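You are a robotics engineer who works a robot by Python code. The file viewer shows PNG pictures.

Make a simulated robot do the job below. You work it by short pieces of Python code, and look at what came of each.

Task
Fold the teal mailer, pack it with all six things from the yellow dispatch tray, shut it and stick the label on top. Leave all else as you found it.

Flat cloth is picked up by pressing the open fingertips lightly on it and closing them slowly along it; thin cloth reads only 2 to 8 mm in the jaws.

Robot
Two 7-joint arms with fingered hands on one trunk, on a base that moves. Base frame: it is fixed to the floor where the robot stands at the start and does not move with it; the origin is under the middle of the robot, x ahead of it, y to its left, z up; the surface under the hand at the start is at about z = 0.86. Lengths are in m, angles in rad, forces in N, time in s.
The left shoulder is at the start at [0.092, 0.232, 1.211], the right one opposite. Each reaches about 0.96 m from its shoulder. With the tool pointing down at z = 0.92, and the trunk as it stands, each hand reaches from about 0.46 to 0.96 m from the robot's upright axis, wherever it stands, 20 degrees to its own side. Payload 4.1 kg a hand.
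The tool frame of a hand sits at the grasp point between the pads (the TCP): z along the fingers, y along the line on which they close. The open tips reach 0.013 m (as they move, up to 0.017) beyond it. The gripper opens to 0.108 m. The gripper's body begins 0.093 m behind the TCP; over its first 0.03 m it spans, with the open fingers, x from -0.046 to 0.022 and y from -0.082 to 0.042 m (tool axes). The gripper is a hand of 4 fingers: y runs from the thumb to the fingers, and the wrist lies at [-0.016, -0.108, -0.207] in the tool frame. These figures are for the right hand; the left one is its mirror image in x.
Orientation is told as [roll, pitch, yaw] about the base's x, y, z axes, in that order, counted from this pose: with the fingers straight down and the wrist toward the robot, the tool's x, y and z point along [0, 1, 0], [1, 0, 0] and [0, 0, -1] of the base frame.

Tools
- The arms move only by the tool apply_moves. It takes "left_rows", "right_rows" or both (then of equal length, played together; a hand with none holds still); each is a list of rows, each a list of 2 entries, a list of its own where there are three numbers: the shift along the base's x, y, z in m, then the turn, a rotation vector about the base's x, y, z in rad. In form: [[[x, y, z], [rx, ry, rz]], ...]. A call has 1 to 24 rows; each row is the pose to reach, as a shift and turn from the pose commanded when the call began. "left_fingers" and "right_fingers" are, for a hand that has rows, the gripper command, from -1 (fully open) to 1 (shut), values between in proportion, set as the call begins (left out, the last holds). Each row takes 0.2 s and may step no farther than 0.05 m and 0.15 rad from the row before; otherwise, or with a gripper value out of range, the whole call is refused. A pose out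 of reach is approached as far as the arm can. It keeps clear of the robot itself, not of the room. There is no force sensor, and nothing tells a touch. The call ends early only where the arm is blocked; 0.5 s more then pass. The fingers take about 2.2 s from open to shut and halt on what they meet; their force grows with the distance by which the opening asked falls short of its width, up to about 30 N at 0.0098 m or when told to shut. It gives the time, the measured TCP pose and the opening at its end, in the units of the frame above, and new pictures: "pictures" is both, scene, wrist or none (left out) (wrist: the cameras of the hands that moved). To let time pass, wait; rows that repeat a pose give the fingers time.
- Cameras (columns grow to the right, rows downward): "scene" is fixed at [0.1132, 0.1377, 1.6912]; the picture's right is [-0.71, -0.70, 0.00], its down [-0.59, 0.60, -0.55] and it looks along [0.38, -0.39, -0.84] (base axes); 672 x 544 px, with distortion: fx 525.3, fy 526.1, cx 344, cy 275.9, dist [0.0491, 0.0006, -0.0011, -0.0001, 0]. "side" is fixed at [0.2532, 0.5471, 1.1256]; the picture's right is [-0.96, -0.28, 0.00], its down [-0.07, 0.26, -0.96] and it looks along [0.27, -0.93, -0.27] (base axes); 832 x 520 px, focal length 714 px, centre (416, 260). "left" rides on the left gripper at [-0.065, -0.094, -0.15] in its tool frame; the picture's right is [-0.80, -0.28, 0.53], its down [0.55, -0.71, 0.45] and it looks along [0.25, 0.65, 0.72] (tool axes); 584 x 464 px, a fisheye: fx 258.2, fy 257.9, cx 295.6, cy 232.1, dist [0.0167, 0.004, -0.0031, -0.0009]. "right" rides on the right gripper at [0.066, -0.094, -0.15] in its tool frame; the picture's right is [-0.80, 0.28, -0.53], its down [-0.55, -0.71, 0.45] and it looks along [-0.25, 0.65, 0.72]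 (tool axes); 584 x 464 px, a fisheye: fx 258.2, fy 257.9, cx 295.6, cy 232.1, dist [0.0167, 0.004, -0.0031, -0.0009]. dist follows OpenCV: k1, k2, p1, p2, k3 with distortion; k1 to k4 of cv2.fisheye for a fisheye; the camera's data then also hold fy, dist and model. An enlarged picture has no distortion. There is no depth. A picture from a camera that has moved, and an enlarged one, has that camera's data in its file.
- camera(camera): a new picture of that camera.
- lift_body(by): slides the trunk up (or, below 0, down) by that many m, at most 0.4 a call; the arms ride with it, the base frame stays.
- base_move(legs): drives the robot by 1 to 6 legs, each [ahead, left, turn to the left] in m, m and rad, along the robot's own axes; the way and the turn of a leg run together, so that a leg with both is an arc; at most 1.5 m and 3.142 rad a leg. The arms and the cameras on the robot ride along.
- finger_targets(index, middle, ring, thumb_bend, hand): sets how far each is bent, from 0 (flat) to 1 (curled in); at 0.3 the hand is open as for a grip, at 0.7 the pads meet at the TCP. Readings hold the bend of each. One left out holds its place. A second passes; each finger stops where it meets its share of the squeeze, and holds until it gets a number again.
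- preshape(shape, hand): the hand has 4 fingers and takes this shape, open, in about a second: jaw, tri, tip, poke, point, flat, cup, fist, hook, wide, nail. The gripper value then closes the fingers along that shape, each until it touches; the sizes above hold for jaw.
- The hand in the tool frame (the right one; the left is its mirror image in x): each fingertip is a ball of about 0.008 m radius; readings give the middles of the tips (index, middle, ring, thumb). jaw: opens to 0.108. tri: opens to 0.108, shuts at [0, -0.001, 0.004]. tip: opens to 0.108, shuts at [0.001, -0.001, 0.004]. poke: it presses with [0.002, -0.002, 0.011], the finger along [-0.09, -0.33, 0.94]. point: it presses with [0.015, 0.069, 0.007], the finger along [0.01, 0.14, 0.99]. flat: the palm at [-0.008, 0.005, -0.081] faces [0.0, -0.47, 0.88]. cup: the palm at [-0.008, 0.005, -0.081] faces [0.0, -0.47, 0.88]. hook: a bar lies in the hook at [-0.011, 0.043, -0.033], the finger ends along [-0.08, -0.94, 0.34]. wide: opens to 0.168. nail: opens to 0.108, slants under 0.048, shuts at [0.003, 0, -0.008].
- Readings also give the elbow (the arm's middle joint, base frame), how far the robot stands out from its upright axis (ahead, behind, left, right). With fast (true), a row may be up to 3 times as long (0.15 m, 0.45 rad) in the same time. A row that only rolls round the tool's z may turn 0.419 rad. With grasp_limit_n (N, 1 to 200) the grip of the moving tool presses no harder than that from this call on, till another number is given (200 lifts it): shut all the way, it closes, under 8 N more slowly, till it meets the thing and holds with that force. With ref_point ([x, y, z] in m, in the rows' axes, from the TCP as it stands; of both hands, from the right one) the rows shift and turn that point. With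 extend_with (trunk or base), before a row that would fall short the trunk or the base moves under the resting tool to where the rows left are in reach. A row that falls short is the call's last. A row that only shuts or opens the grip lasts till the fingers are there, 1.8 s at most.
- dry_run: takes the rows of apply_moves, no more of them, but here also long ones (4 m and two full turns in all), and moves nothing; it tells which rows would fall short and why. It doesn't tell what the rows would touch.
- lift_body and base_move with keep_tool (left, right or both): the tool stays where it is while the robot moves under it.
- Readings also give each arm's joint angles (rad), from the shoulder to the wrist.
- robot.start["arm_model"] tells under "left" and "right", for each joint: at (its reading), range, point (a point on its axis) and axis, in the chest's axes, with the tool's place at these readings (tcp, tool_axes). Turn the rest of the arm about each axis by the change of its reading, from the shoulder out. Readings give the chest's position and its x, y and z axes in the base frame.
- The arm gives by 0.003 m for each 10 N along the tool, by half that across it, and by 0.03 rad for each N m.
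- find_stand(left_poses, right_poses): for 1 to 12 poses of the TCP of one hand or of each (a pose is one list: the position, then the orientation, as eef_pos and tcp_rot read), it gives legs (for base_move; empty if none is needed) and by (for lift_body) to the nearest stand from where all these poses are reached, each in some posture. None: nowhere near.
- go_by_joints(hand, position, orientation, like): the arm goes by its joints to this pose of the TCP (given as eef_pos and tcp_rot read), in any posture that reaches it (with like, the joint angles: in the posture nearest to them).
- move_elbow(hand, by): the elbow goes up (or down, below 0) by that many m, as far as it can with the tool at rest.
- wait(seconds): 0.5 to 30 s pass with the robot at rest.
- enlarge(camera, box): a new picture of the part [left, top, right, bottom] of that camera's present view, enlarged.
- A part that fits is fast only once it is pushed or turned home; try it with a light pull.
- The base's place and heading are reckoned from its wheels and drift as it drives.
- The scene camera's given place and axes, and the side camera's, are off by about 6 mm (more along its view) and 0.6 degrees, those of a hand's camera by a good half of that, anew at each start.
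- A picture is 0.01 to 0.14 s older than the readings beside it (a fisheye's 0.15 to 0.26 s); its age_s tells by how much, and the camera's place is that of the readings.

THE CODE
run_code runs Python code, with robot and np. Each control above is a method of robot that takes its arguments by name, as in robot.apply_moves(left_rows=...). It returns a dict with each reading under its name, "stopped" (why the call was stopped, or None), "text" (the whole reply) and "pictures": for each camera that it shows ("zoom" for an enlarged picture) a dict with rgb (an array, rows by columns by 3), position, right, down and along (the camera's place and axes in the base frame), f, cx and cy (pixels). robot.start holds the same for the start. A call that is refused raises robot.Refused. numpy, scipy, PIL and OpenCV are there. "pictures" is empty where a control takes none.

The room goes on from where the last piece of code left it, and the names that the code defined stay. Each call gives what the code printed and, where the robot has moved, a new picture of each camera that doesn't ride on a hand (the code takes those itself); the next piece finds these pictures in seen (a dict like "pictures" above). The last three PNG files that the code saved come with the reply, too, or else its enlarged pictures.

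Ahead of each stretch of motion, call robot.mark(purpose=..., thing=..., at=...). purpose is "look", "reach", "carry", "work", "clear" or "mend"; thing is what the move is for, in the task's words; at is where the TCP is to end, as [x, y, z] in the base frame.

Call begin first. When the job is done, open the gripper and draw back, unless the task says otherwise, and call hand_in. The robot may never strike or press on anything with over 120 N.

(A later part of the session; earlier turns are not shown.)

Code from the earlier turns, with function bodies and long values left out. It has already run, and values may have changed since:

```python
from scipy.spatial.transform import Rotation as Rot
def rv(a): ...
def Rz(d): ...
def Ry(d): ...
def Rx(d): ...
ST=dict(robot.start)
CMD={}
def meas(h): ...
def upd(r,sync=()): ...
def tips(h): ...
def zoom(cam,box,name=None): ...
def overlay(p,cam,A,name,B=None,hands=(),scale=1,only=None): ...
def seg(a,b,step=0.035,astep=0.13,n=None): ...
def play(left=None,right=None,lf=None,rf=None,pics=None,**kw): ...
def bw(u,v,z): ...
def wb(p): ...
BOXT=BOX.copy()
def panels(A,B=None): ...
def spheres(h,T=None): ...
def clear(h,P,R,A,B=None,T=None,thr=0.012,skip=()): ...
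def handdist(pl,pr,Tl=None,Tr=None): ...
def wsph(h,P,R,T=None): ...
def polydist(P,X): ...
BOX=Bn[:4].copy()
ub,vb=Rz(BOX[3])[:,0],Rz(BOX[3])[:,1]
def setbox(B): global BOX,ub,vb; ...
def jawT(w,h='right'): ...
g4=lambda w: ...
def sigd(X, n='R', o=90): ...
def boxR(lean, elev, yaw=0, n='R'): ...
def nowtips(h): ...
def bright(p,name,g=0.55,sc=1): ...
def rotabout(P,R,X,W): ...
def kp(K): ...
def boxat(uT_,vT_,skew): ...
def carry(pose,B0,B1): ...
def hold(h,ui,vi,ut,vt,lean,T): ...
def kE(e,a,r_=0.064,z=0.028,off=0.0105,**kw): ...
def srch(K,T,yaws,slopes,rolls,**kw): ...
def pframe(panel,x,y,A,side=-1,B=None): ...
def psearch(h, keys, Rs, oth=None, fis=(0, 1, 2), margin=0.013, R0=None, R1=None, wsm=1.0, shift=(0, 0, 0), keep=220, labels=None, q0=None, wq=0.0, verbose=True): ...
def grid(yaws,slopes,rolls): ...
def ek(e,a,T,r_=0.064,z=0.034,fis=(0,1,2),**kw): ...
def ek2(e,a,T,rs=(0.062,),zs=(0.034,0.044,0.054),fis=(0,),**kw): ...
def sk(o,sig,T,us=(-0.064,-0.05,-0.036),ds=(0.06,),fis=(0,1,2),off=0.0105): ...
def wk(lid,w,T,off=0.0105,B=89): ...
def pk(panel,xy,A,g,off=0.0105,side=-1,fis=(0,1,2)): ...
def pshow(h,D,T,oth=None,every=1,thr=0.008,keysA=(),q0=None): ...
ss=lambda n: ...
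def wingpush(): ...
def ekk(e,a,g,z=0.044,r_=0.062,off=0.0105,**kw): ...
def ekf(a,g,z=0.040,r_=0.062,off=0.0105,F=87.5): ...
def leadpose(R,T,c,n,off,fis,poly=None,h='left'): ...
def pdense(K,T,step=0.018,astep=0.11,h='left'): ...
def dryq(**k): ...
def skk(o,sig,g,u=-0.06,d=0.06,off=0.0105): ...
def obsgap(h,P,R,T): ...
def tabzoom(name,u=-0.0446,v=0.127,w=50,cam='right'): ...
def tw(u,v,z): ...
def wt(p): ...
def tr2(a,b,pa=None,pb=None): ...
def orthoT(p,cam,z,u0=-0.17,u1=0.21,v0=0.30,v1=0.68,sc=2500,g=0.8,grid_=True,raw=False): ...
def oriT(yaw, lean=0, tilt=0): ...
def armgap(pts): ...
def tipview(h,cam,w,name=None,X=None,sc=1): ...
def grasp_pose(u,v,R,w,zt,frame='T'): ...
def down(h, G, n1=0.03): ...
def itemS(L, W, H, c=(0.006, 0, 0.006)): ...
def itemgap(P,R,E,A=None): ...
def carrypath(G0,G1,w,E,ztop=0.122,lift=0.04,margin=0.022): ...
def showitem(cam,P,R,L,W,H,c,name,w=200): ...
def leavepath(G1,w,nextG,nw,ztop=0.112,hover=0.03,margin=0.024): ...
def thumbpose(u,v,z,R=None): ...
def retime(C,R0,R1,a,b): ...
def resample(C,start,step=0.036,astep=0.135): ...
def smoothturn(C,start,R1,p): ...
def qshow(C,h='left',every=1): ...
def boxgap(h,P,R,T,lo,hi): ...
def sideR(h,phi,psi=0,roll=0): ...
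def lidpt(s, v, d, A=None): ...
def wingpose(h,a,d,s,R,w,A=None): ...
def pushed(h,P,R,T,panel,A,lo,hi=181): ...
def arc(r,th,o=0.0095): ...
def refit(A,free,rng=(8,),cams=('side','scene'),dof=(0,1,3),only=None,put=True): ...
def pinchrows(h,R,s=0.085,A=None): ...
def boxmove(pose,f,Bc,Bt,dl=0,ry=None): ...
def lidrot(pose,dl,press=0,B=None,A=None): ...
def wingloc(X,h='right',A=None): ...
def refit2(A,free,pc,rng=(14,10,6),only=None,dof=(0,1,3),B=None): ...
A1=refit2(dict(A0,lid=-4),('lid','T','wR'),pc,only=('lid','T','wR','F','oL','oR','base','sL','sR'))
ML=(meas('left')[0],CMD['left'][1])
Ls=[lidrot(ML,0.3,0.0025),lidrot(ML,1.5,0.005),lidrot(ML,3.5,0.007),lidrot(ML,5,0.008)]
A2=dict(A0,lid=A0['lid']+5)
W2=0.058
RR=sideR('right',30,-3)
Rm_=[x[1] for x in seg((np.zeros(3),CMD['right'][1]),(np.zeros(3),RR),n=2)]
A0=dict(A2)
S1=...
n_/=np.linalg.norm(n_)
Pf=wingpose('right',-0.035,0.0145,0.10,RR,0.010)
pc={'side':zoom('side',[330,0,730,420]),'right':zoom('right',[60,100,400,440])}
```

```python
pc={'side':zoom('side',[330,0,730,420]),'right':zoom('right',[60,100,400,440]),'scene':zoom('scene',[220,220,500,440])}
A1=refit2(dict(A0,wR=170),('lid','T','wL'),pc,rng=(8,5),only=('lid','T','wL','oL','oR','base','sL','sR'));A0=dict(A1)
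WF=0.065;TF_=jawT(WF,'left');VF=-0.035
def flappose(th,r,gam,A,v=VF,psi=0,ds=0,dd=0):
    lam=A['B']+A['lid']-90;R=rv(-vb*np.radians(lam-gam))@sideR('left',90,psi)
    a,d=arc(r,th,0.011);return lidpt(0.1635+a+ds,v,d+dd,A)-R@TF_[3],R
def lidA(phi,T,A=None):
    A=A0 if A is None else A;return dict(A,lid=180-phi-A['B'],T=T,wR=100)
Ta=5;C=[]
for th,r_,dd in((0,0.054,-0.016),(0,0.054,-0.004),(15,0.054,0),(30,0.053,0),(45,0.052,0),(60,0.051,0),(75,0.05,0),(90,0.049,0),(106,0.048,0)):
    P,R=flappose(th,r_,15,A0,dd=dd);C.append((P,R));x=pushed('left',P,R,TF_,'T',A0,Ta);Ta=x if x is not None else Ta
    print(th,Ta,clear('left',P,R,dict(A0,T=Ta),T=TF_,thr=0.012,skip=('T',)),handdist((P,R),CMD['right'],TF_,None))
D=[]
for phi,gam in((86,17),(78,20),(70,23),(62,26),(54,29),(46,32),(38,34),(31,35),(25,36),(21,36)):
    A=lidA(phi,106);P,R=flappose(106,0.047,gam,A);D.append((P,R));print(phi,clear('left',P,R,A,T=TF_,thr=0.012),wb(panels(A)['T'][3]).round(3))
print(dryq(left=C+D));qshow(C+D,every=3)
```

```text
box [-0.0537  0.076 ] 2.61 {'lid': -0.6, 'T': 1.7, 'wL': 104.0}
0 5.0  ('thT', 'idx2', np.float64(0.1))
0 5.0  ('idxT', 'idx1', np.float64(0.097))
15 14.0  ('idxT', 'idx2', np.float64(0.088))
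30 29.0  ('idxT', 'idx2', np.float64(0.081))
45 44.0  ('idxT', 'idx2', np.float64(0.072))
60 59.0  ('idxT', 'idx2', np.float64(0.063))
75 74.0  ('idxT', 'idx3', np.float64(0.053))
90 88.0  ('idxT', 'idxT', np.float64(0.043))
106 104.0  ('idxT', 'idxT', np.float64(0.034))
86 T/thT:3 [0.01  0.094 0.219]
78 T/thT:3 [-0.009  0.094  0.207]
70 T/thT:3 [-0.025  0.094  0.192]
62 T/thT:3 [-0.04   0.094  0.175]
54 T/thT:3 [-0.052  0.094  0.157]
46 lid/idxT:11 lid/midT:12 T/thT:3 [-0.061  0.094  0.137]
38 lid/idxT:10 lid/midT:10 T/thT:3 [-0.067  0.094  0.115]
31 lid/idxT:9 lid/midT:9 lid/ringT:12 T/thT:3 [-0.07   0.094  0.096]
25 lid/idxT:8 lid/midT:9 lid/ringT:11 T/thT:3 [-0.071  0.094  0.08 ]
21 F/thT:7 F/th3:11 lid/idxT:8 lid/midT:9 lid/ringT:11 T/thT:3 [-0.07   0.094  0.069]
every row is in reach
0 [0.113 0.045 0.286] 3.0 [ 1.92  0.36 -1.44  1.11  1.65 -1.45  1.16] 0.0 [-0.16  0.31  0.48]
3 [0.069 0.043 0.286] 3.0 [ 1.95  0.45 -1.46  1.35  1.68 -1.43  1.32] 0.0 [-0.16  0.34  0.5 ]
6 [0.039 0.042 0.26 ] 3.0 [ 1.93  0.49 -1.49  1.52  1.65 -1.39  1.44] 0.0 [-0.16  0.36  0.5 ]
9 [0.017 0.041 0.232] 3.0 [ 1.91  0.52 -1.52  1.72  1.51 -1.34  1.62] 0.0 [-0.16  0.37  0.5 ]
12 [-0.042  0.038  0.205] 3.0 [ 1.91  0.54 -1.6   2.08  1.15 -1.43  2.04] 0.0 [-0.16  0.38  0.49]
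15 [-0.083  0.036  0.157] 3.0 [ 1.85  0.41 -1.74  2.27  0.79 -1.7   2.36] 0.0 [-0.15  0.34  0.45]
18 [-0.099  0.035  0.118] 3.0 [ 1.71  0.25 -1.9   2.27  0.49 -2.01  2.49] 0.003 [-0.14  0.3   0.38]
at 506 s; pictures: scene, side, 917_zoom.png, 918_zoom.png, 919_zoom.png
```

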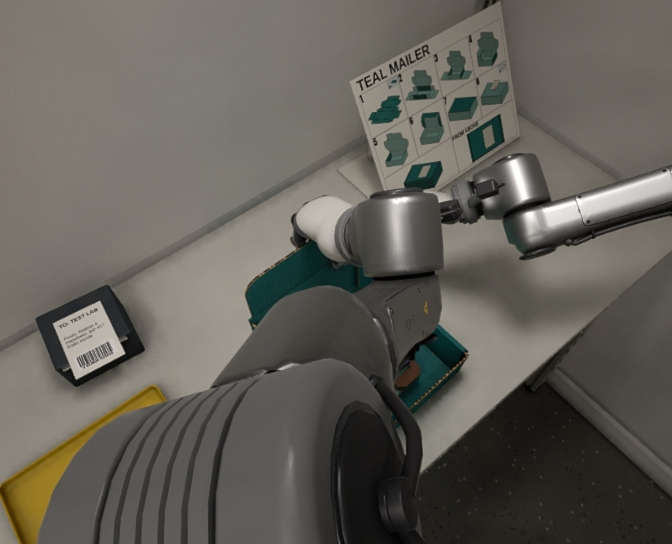

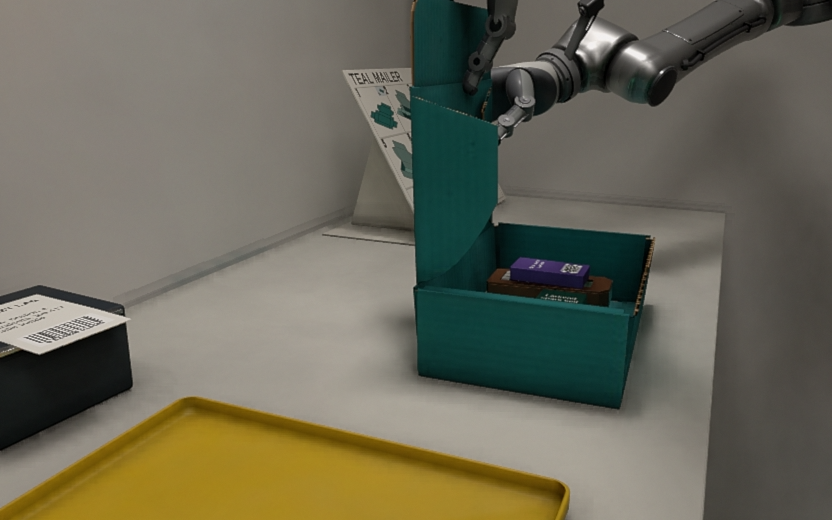

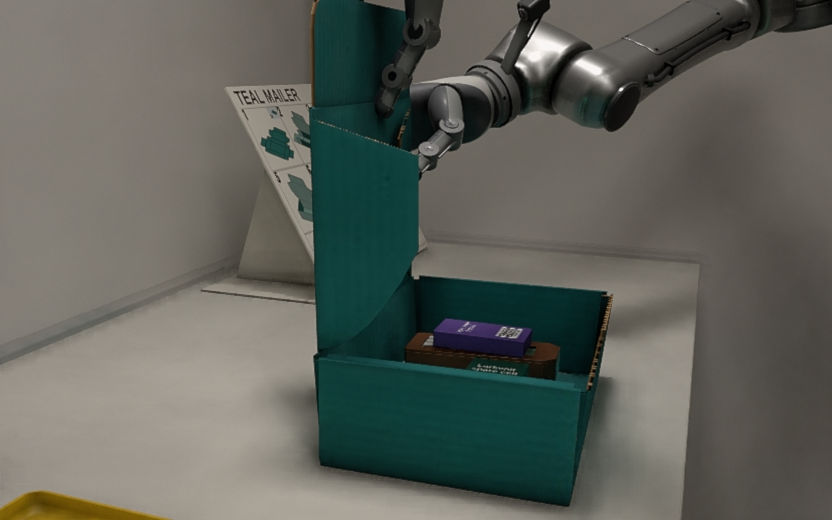

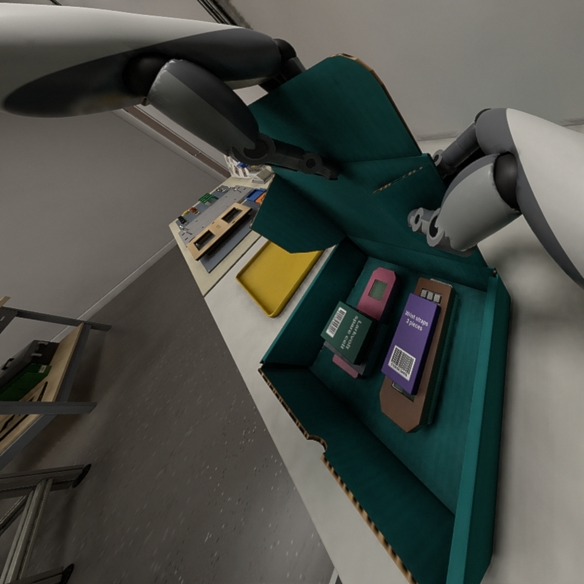

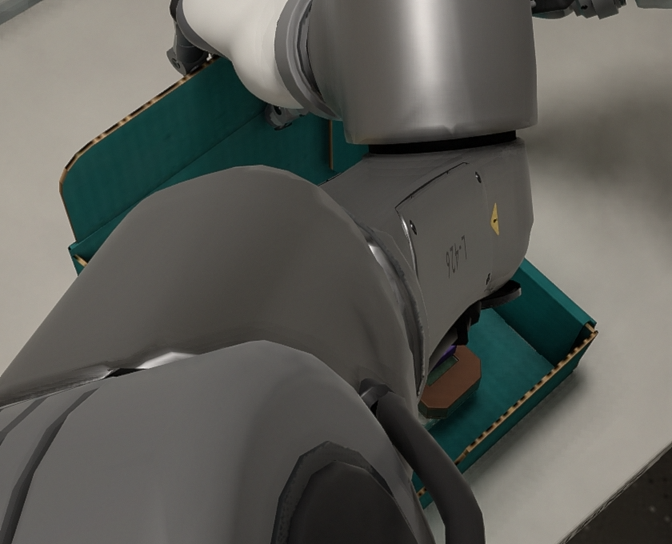

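```python
WF=0.061;TF_=jawT(WF,'left')
MR=(meas('right')[0],CMD['right'][1]);Rs=[lidrot(MR,0,0.0005),lidrot(MR,0,0.003),lidrot(MR,0,0.0055)]
Pm,Rl=meas('left')[0],CMD['left'][1];sd=lidpt(1,0,0)-lidpt(0,0,0);sd/=np.linalg.norm(sd)
Ls=[(Pm,Rl)]*3+[(Pm+sd*x,Rl) for x in (0.006,0.03,0.06)]
over=flappose(0,0.092,12,A0,dd=0.012,v=-0.03);beh=flappose(0,0.082,15,A0,dd=-0.016);st=flappose(0,0.056,15,A0,dd=-0.014)
Ls+=resample([(Pm+sd*0.088,Rl),over,beh,st],Ls[-1],step=0.024)
print(len(Ls),[clear('left',P,R,A0,T=TF_,thr=0.012) for P,R in Ls[3:]]);msg=dryq(left=Ls,right=Rs);print(msg)
if 'fall short' not in msg:
    robot.mark(purpose='reach',thing='tuck flap',at=list(Ls[-1][0]))
    r=play(left=Ls,right=Rs,lf=g4(WF))
    print(ST['time_s'],ST['left_opening'],ST['right_opening'],'right dev',((meas('right')[0]-CMD['right'][0])@Rz(BOX[3])).round(4),ST['left_joint angles'])
    pc={'side':zoom('side',[330,0,730,420]),'right':zoom('right',[60,100,400,440]),'scene':zoom('scene',[220,220,500,440])}
    A1=refit2(A0,('lid','T','wL'),pc,rng=(10,6),only=('lid','T','wL','oL','oR','base','sL','sR'))
    overlay(pc['side'],'side',A1,'a.png',hands=('left',));overlay(pc['right'],'right',A1,'b.png',hands=('left','right'));print(wingloc(tips('left'),'left',A1).round(4))
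```

```text
13 ['', '', '', '', '', '', 'T/thT:11', '', '', '']
every row is in reach
509.4 0.0597 0.0038 right dev [0.     0.0016 0.0045] [2.161, 0.337, -1.873, 1.119, 2.072, -1.189, 1.094]
box [-0.0501  0.0729] 2.98 {'lid': 1.6, 'T': 3.8, 'wL': 100.1}
[[-0.1688 -0.1019  0.1941]
 [-0.1491 -0.1021  0.1948]
 [-0.1307 -0.1045  0.1991]
 [-0.1556 -0.0285  0.2179]]
at 509 s; pictures: scene, side, a.png, b.png
```

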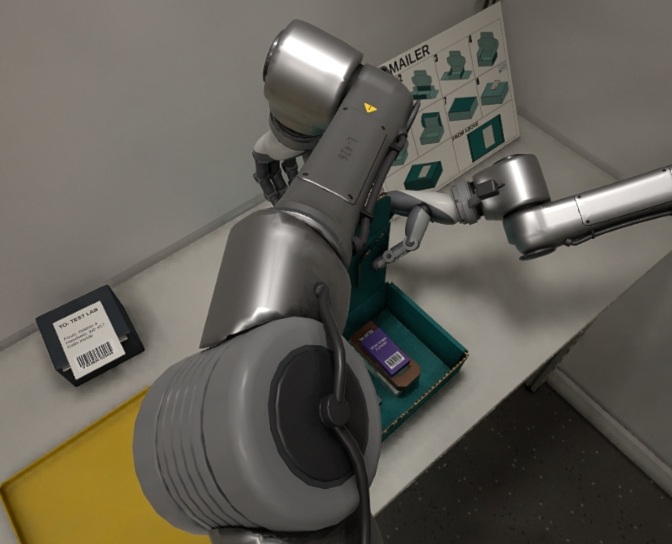

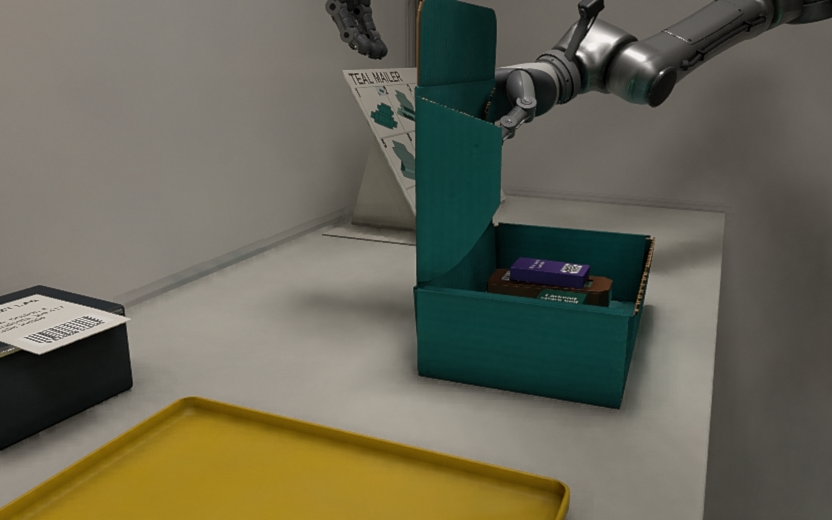

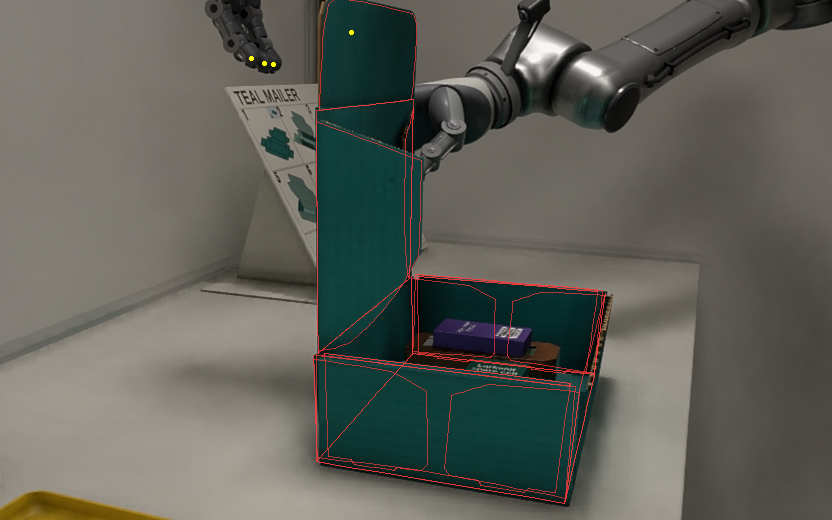

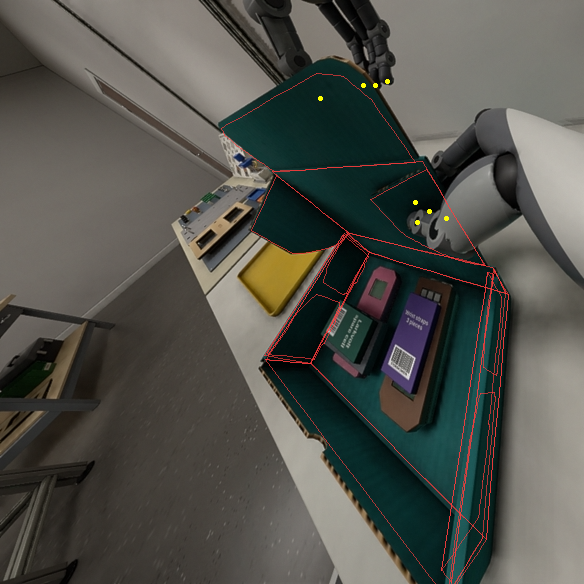

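```python
setbox(np.r_[tw(-0.0512,0.0738,0)[:2],BOX[2],BOXT[3]+2.9]);A0=dict(A1,lid=1.0,wL=103)
C=[flappose(th,r_,15,A0,dd=dd) for th,r_,dd in((0,0.055,-0.003),(12,0.055,0),(25,0.054,0),(38,0.054,0),(51,0.053,0))]
robot.mark(purpose='work',thing='tuck flap',at=list(flappose(106,0.048,15,A0)[0]))
r=play(left=C)
print(ST['time_s'],'right dev',((meas('right')[0]-CMD['right'][0])@Rz(BOX[3])).round(4),'left',((meas('left')[0]-CMD['left'][0])@Rz(BOX[3])).round(4))
pc={'side':zoom('side',[330,0,730,420]),'right':zoom('right',[60,100,400,440])}
overlay(pc['side'],'side',dict(A0,T=51),'a.png',hands=('left',));overlay(pc['right'],'right',dict(A0,T=51),'b.png',hands=('left','right'))
```

```text
510.9 right dev [-0.0008 -0.0006  0.0025] left [ 0.0007 -0.0008  0.0026]
at 511 s; pictures: scene, side, a.png, b.png
```

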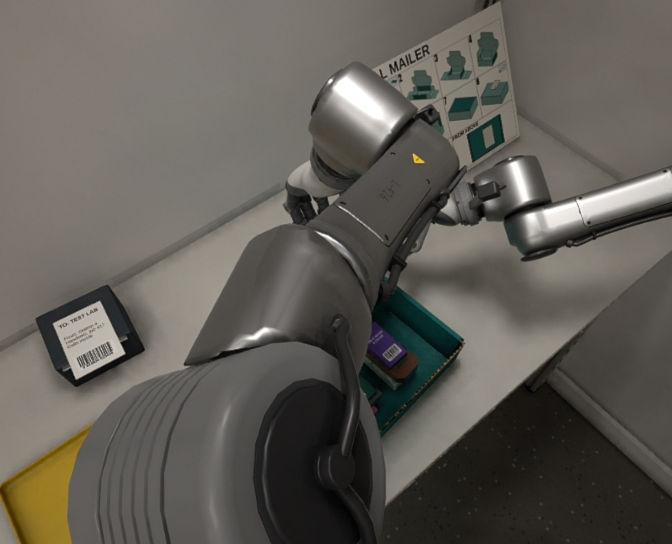

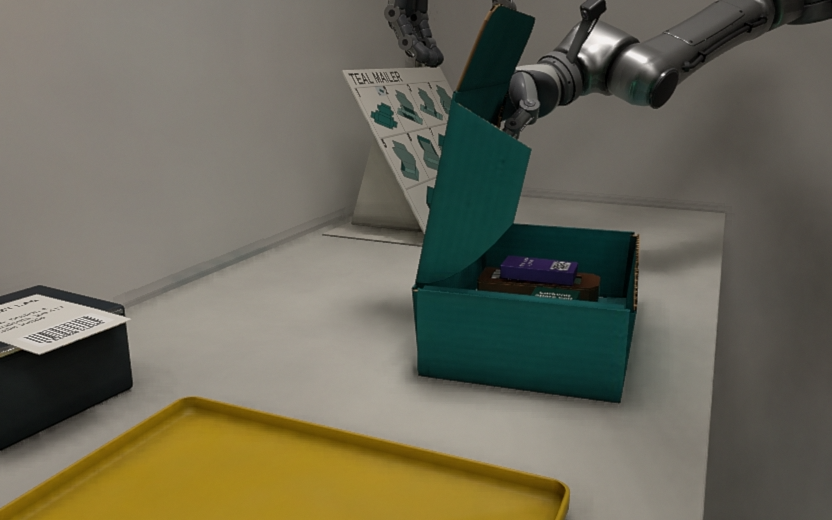

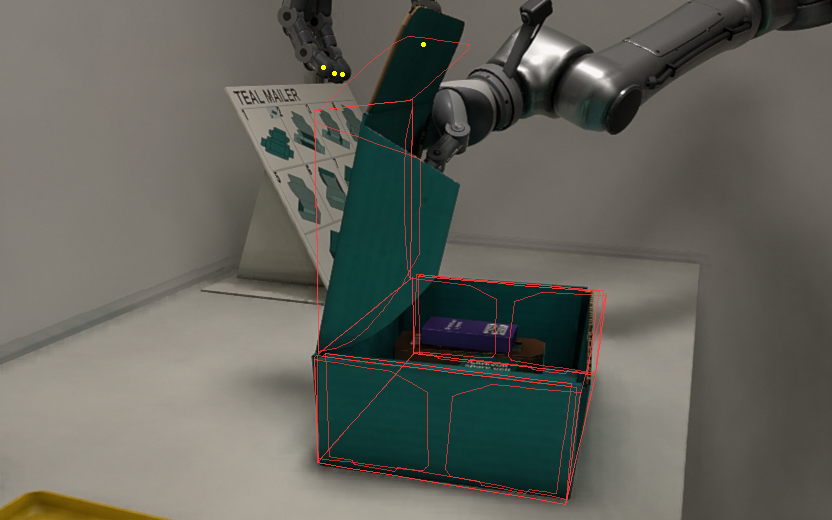

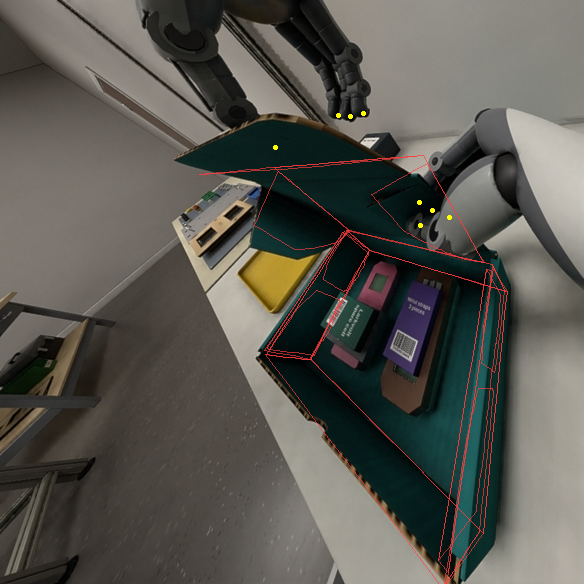

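```python
Bprev=BOX.copy()
piv=bw(0.085,0.125,0);Bn=BOX.copy();Bn[:3]=piv+Rz(3.5)@(BOX[:3]-piv);Bn[3]+=3.5;Bn[2]=BOX[2];setbox(Bn)
pc={'side':zoom('side',[330,0,730,420]),'right':zoom('right',[60,100,400,440]),'scene':zoom('scene',[300,220,500,440])}
A1=refit2(dict(A0,lid=13,T=12),('lid','T'),pc,rng=(14,10,6),only=('lid','T','wL','oL','oR','base','sL','sR'))
overlay(pc['side'],'side',A1,'a.png',hands=('left','right'));overlay(pc['right'],'right',A1,'b.png',hands=('left','right'));overlay(pc['scene'],'scene',A1,'c.png')
print(wingloc(tips('left'),'left',A1).round(4),wingloc(tips('right'),'right',A1).round(4),ST['right_bend'],ST['right_opening'])
```

```text
box [-0.0441  0.068 ] 5.97 {'lid': 12.1, 'T': 8.4}
[[-0.1719 -0.0662  0.1768]
 [-0.1522 -0.0676  0.1772]
 [-0.1339 -0.0715  0.181 ]
 [-0.1561 -0.0012  0.2112]] [[-0.0362 -0.0116  0.1044]
 [-0.03   -0.0107  0.0893]
 [-0.0182 -0.01    0.0758]
 [-0.0316  0.0085  0.1005]] [0.73, 0.72, 0.72, 0.55] 0.0039
at 511 s; pictures: a.png, b.png, c.png
```

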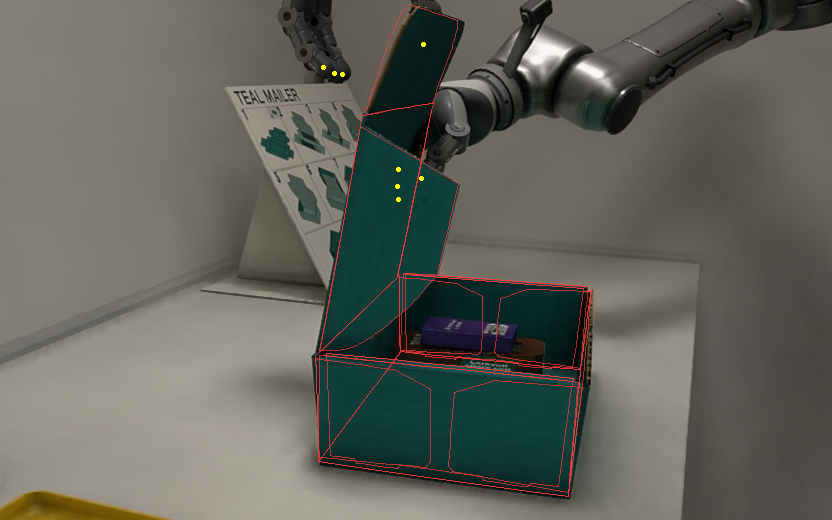

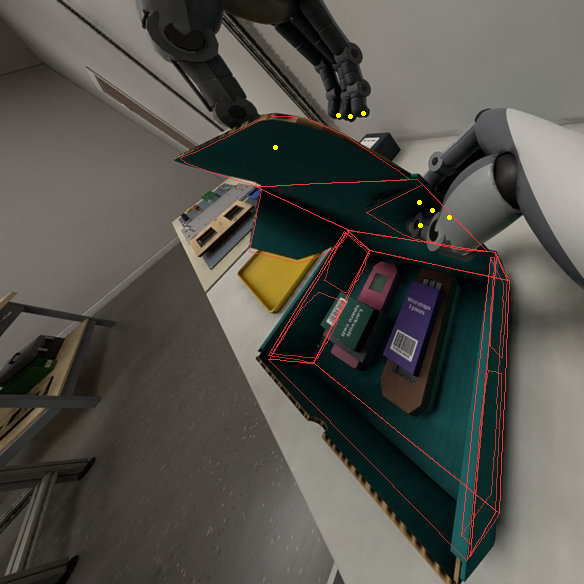

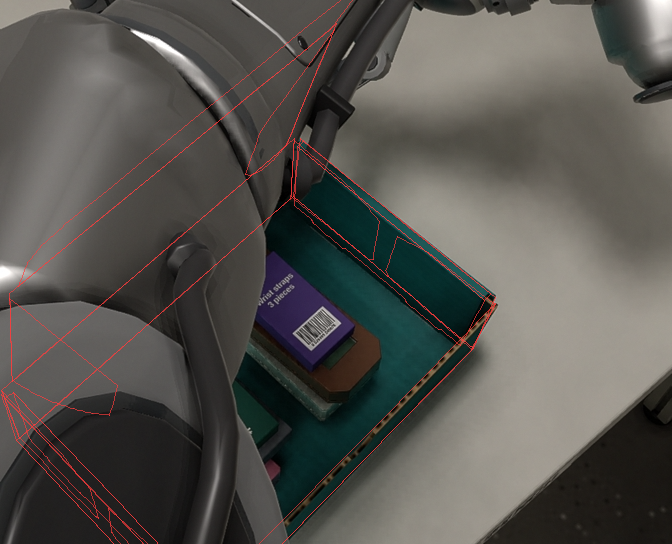

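```python
A0=dict(A1,wR=170);TH0=wingloc(tips('right'),'right')[3];print(TH0)
def twistpose(w,pitch,rho,s,psi=0,a=-0.032,d=0.015,A=None):
    R=Rz(BOX[3]-psi)@Rx(-pitch)@Ry(rho)@Rz(-BOX[3])@sideR('right',0,0);return wingpose('right',a,d,s,R,w,A)
def backgap(P,R,T,A=None):
    A=A0 if A is None else A;S=wsph('right',P,R,T);N=spheres('right',T)[1];m=np.array([n[:2]!='th' and n not in('cam','wrist') for n in N]);PP=panels(A);g=[]
    for k in('lid','B'):
        c,n=pframe(k,0.17 if k=='lid' else 0.12,0,A);sg=np.sign((S[:,:3]-c)@n*np.sign(n@ub));g.append(polydist(PP[k],S[:,:3])*np.where(wb(S[:,:3])[:,1]>-0.13,sg,1)-S[:,3]-0.003)
    g=np.where(wb(S[:,:3])[:,2]>0.082,g[0],g[1])[m];i=g.argmin();return g[i],np.array(N)[m][i]
TWs=[]
for w,pitch,s in((0.012,28,0.101),(0.022,25,0.102),(0.034,21,0.103),(0.046,17,0.104),(0.058,13,0.105),(0.070,10,0.105),(0.082,7,0.105),(0.094,5,0.105)):
    T=jawT(w,'right');best=None
    for rho in np.arange(-20,85,1.0):
        P,R=twistpose(w,pitch,rho,s,psi=-3);g,n=backgap(P,R,T)
        if g>=0.0005: best=(rho,g,n,P,R)
    if best is None: print(w,'none');continue
    rho,g,n,P,R=best;TWs.append((w,(P,R)));print(w,rho,n,wb(T@R.T+P)[2].round(3),clear('right',P,R,A0,T=T,thr=0.008))
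print(dryq(right=[p for w,p in TWs]));qshow([p for w,p in TWs],'right',every=2)
print(np.degrees(Rot.from_matrix(TWs[0][1][1]@CMD['right'][1].T).as_rotvec()@Rz(BOX[3])),(TWs[0][1][0]-meas('right')[0])@Rz(BOX[3]))
```

```text
[-0.0316  0.0085  0.1005]
0.012 -3.0 ringT [ 0.087 -0.103  0.156] wR/thT:1 wR/ringT:7 lid/ringT:4 lid/midT:5 lid/idxT:6
0.022 13.0 ringT [ 0.088 -0.106  0.148] wR/thT:1 wR/ringT:6 wR/th3:8 lid/ringT:4 lid/thT:7
0.034 26.0 ringT [ 0.09  -0.107  0.138] wR/thT:1 wR/ringT:6 wR/th3:7 lid/ringT:4 lid/thT:7
0.046 36.0 ringT [ 0.092 -0.107  0.127] wR/thT:1 wR/th3:6 wR/ringT:6 lid/ringT:4 lid/thT:7 lid/ring3:8
0.058 42.0 ringT [ 0.095 -0.106  0.116] wR/thT:1 wR/th3:5 wR/ringT:7 lid/ringT:5 lid/thT:7
0.07 48.0 ringT [ 0.096 -0.104  0.104] wR/thT:1 wR/th3:4 wR/th2:6 lid/ringT:4 lid/ring3:6 lid/th2:7
0.082 52.0 ringT [ 0.098 -0.101  0.092] B/ringT:7 B/ring3:7 B/ring2:7 wR/thT:1 wR/th3:3 wR/th2:5 lid/ringT:4 lid/th2:6 lid/ring3:6
0.094 55.0 ringT [ 0.1   -0.099  0.08 ] B/ringT:5 B/ring3:6 B/ring2:7 eBR/ring2:7 wR/thT:1 wR/th3:3 wR/th2:4 lid/th2:5 lid/ringT:5 lid/th3:5
every row is in reach
0 [ 0.036 -0.016  0.18 ] 10.0 [ 1.3   1.35 -1.64  2.03  1.05  0.11  1.64] 0.0 [-0.29 -0.43  0.38]
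2 [ 0.045 -0.018  0.172] -1.0 [ 0.92  1.25 -0.95  2.03  1.54 -0.54  1.59] 0.0 [-0.29 -0.43  0.3 ]
4 [ 0.051 -0.019  0.161] -2.0 [ 0.72  1.06 -0.59  1.93  1.61 -0.88  1.71] 0.0 [-0.29 -0.41  0.22]
6 [ 0.055 -0.017  0.147] 0.0 [ 0.67  0.95 -0.48  1.85  1.67 -1.03  1.77] 0.0 [-0.29 -0.39  0.18]
7 [ 0.057 -0.016  0.141] 2.0 [ 0.67  0.93 -0.47  1.82  1.69 -1.06  1.78] 0.0 [-0.28 -0.38  0.17]
[ 2.101  -2.5438  2.9607] [-0.014  -0.002  -0.0004]
at 511 s; pictures: scene, side
```

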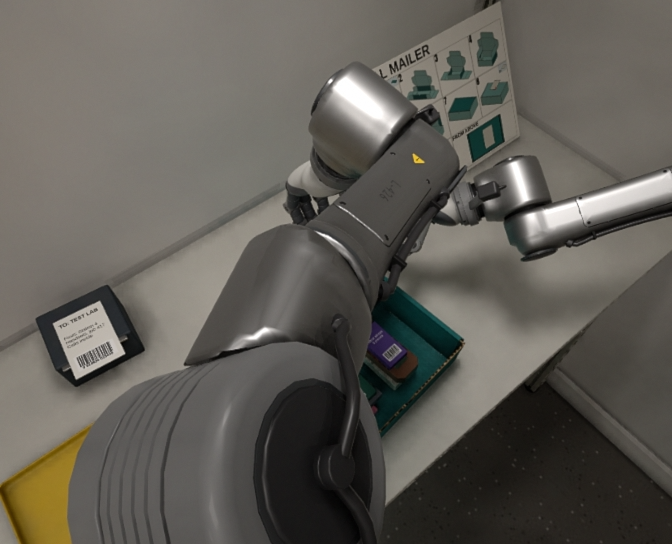

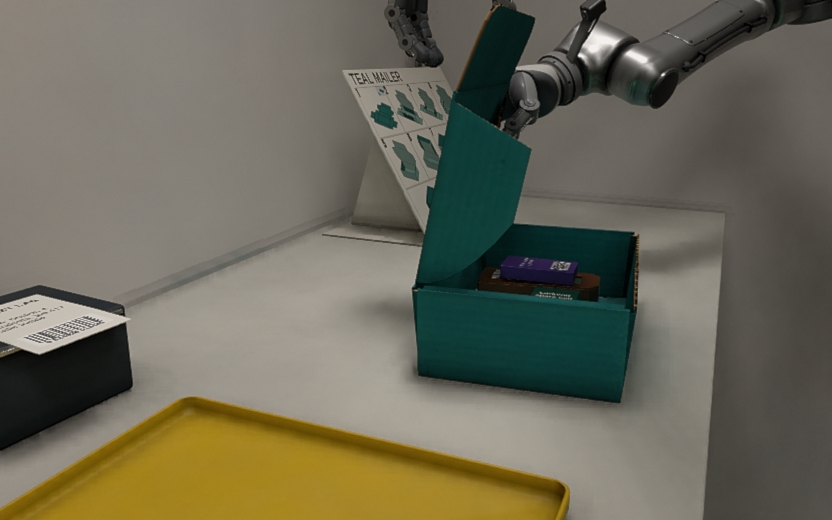

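```python
VF=-0.070
Ls=[flappose(2,0.051,25,A0,v=-0.040),flappose(1,0.054,24,A0,v=-0.056),flappose(3,0.056,23,A0,v=VF),flappose(6,0.056,22,A0,v=VF)]
MR=(meas('right')[0],CMD['right'][1]);tw_=dict(TWs)
R1s=[MR]+seg(MR,tw_[0.034],n=5)
K=[tw_[w] for w in(0.034,0.046,0.058,0.070,0.082,0.094)];ws=np.array([0.034,0.046,0.058,0.070,0.082,0.094]);R2s=[]
for w in(0.043,0.053,0.063,0.073,0.083,0.094):
    i=min(np.searchsorted(ws,w-1e-9)-1,4);f=(w-ws[i])/0.012;a,b=K[i],K[i+1];R2s.append((a[0]+(b[0]-a[0])*f,rv(Rot.from_matrix(b[1]@a[1].T).as_rotvec()*f)@a[1]))
Cf=[flappose(th,r_,g_,A0,v=VF) for th,r_,g_ in((30,0.055,22),(60,0.052,25),(90,0.049,30),(106,0.048,33))]
print([handdist(p,K[-1],TF_,jawT(0.094,'right')) for p in [Ls[-1]]+Cf],handdist(Ls[-1],MR,TF_,None))
print(clear('right',*K[-1],dict(A0,T=108),T=jawT(0.094,'right'),thr=0.02,skip=('wR','lid','B','eBR')),[clear('left',*p,dict(A0,T=106),T=TF_,thr=0.015) for p in Cf[-1:]])
msg=dryq(left=Ls+Cf,right=R1s+R2s);print(msg)
if 'fall short' not in msg:
    robot.mark(purpose='mend',thing='mailer lid (hold it front and back)',at=list(K[-1][0]))
    r=play(left=Ls,right=[CMD['right']]*3+[MR])
    r=play(right=R1s,rf=g4(0.036));print(ST['right_opening'],ST['right_bend'],wingloc(tips('right')).round(4))
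    r=play(right=R2s+[R2s[-1]],rf=g4(0.094));print(ST['right_opening'],ST['right_bend'],wingloc(tips('right')).round(4),ST['time_s'])
    pc={'side':zoom('side',[330,0,730,420]),'right':zoom('right',[60,100,400,440])}
    overlay(pc['side'],'side',A0,'a.png',hands=('left','right'));overlay(pc['right'],'right',A0,'b.png',hands=('left','right'))
```

```text
[('thT', 'th2', np.float64(0.099)), ('idxT', 'th2', np.float64(0.086)), ('idxT', 'th3', np.float64(0.057)), ('idxT', 'thT', np.float64(0.028)), ('idxT', 'thT', np.float64(0.017))] ('idxT', 'idx1', np.float64(0.067))
oR/ring2:10 oR/ring1:13 oR/ring3:15 sR/ring2:14 sR/ring3:16 sR/ring1:17 iR/ring2:14 iR/ring3:15 ['wR/idxT:13 lid/idxT:6 lid/midT:7 lid/ringT:9 T/thT:3 T/th3:15']
every row is in reach
0.0295 [0.64, 0.62, 0.58, 0.58] [[-0.0293 -0.0252  0.0869]
 [-0.0233 -0.0169  0.0716]
 [-0.0136 -0.0126  0.0557]
 [-0.03    0.0099  0.1011]]
0.094 [0.36, 0.36, 0.35, 0.35] [[-0.0303 -0.0444  0.0136]
 [-0.0291 -0.0284  0.004 ]
 [-0.0229 -0.0133 -0.0035]
 [-0.0329  0.0144  0.103 ]] 522.1
at 522 s; pictures: scene, side, a.png, b.png
```

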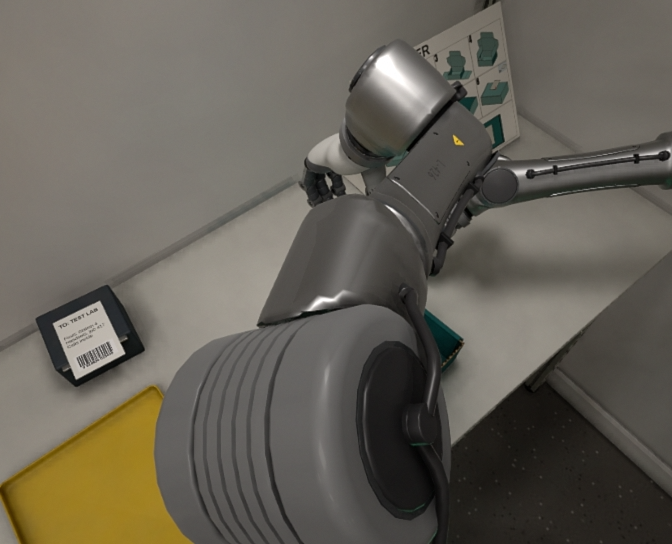

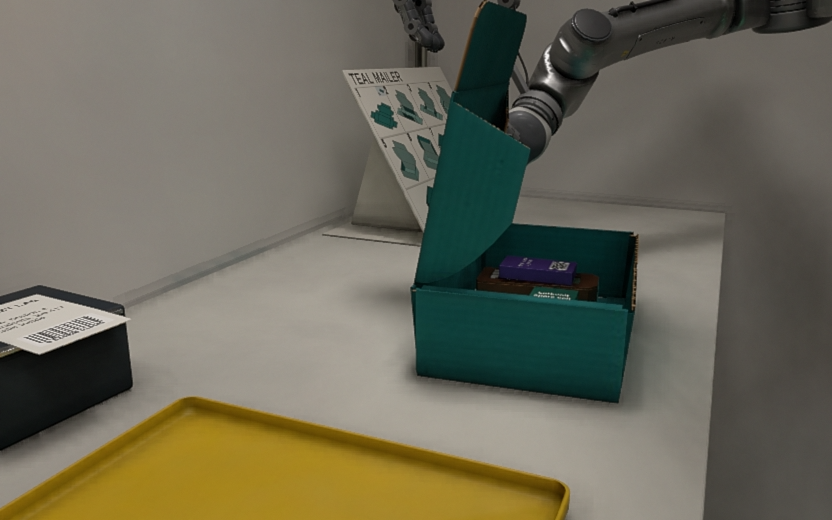

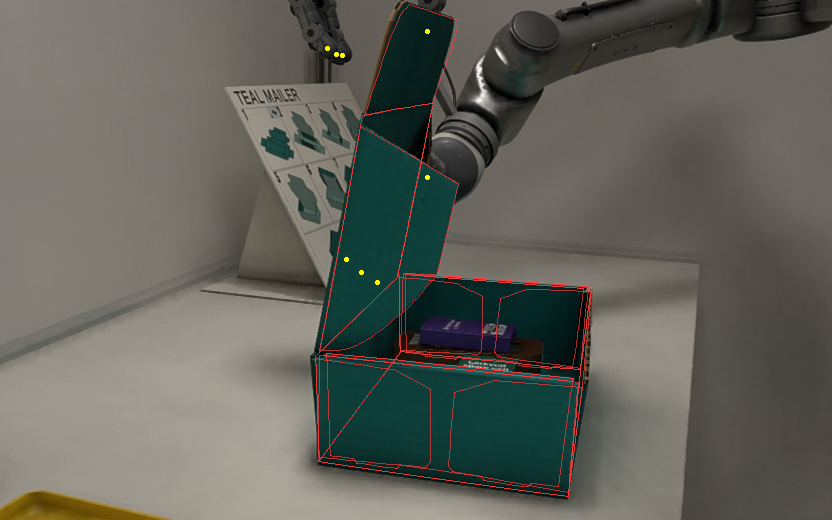

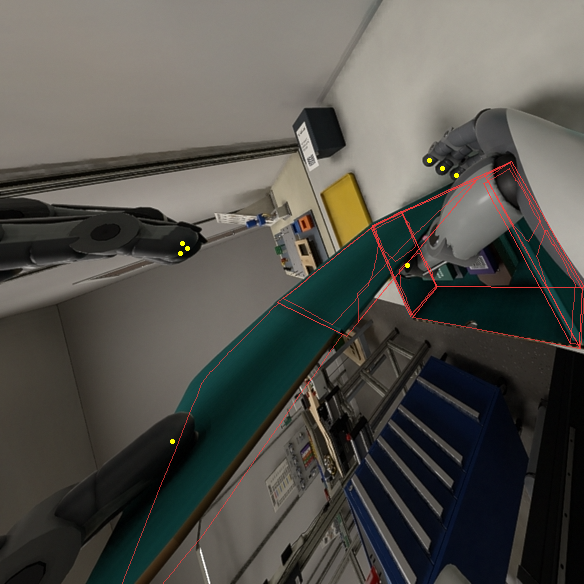

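```python
print(ST['right_joint angles'],wt(np.array(ST['right_elbow'])).round(2))
C=[flappose(th,r_,g_,A0,v=VF) for th,r_,g_ in((16,0.056,22),(29,0.055,22),(42,0.054,23),(55,0.053,24))]
robot.mark(purpose='work',thing='tuck flap',at=list(Cf[-1][0]))
r=play(left=C)
print(ST['time_s'],'right dev',((meas('right')[0]-CMD['right'][0])@Rz(BOX[3])).round(4),ST['right_bend'],'left',((meas('left')[0]-CMD['left'][0])@Rz(BOX[3])).round(4),ST['left_bend'])
pc={'side':zoom('side',[330,0,730,420]),'right':zoom('right',[60,100,400,440])}
overlay(pc['side'],'side',dict(A0,T=55),'a.png',hands=('left','right'));overlay(pc['right'],'right',dict(A0,T=55),'b.png',hands=('left','right'))
```

```text
[1.237, 1.239, -1.349, 1.812, 2.314, -0.541, 1.447] [-0.25 -0.41  0.36]
523.4 right dev [-0.002  -0.0017 -0.0022] [0.36, 0.36, 0.34, 0.35] left [ 0.0012 -0.0008  0.0015] [0.47, 0.47, 0.47, 0.48]
at 523 s; pictures: scene, side, a.png, b.png
```

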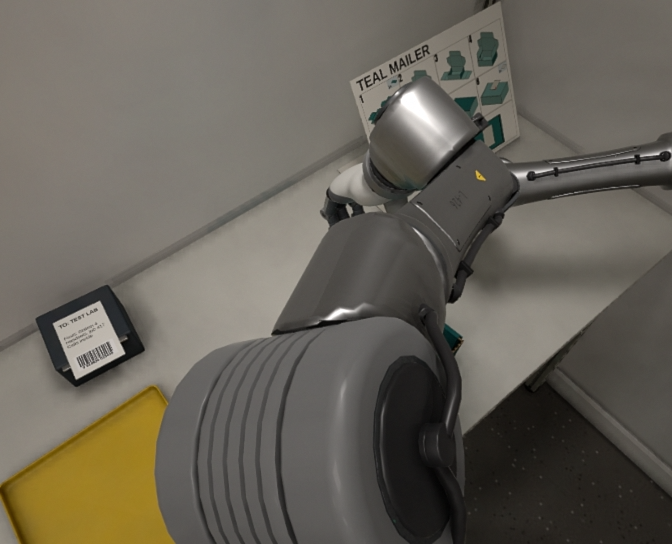

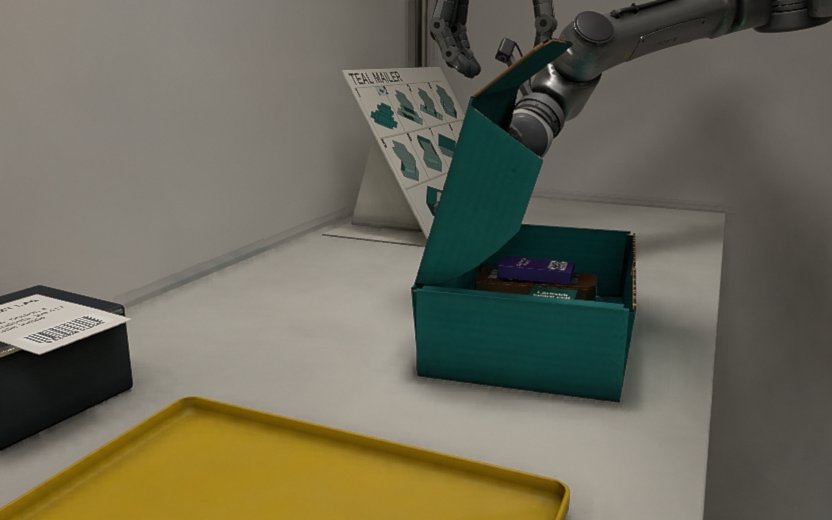

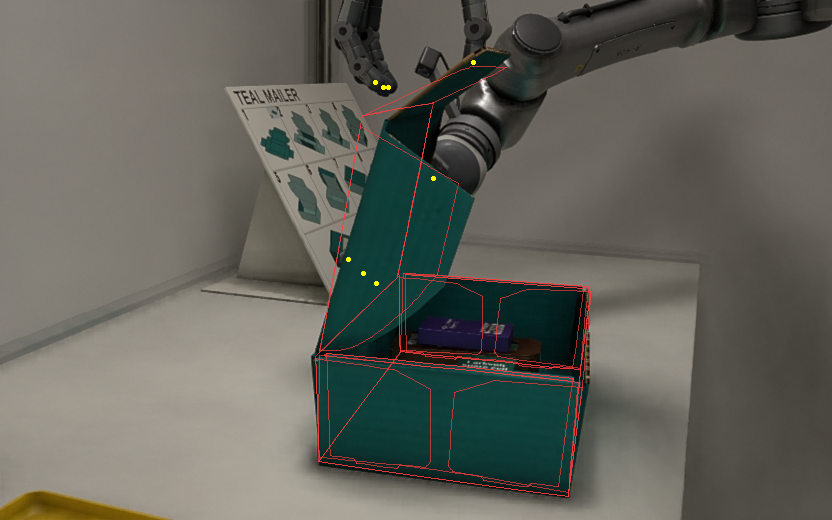

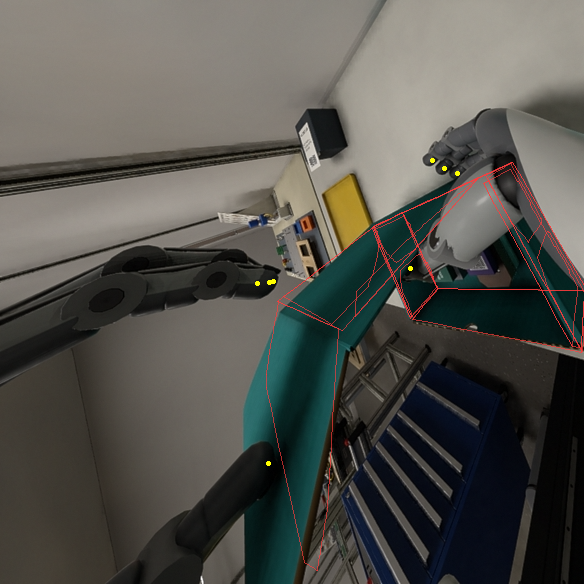

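```python
A1=refit2(dict(A0,lid=17.5,T=40),('lid','T'),{'side':pc['side']},rng=(10,6),dof=(),only=('lid','T','wL'))
def flaploc(X,A):
    x=wingloc(X,'left',A)[0];ds,d=x[2]-0.1635,x[1];rr=np.hypot(ds,d);return np.sqrt(rr**2-0.011**2),np.degrees(np.arctan2(d,ds)+np.arcsin(0.011/rr))
r0,t0=flaploc(tips('left')[3:],A1);print(r0,t0)
overlay(pc['side'],'side',A1,'a.png',hands=('left','right'))
A0=dict(A1);C=[]
for i,th in enumerate(np.linspace(t0,105,6)[1:]):
    f=(i+1)/5;C.append(flappose(th,r0+(0.048-r0)*f,29.5+(33-29.5)*f,dict(A0,lid=A0['lid']-2*f),v=VF))
print(dryq(left=C),[handdist(p,meas('right'),TF_,None) for p in C[-2:]],[clear('left',*p,dict(A0,T=105,lid=A0['lid']-2),T=TF_,thr=0.015) for p in C[-1:]],clear('right',*meas('right'),dict(A0,T=108,lid=A0['lid']-2),thr=0.03,skip=('wR','lid','B','eBR','oR','sR','iR')))
r=play(left=C)
print(ST['time_s'],'right dev',((meas('right')[0]-CMD['right'][0])@Rz(BOX[3])).round(4),ST['right_bend'],'left',((meas('left')[0]-CMD['left'][0])@Rz(BOX[3])).round(4),ST['left_bend'])
pc={'side':zoom('side',[330,0,730,420]),'right':zoom('right',[60,100,400,440])}
overlay(pc['side'],'side',dict(A0,T=105,lid=A0['lid']-2),'b.png',hands=('left','right'));zoom('left',[120,100,460,440],'c.png')
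```

```text
box [-0.0441  0.068 ] 5.97 {'lid': 17.2, 'T': 39.2}
0.044293759878169046 35.15425217060097
every row is in reach [('idxT', 'thT', np.float64(0.025)), ('idxT', 'thT', np.float64(0.017))] ['wR/idxT:13 lid/idxT:6 lid/midT:7 lid/ringT:9 T/thT:3 T/th3:15'] 
524.9 right dev [-0.0008  0.0003 -0.0008] [0.35, 0.36, 0.33, 0.36] left [-0.0006 -0.0012  0.0012] [0.47, 0.47, 0.47, 0.46]
at 525 s; pictures: scene, side, a.png, b.png, c.png
```

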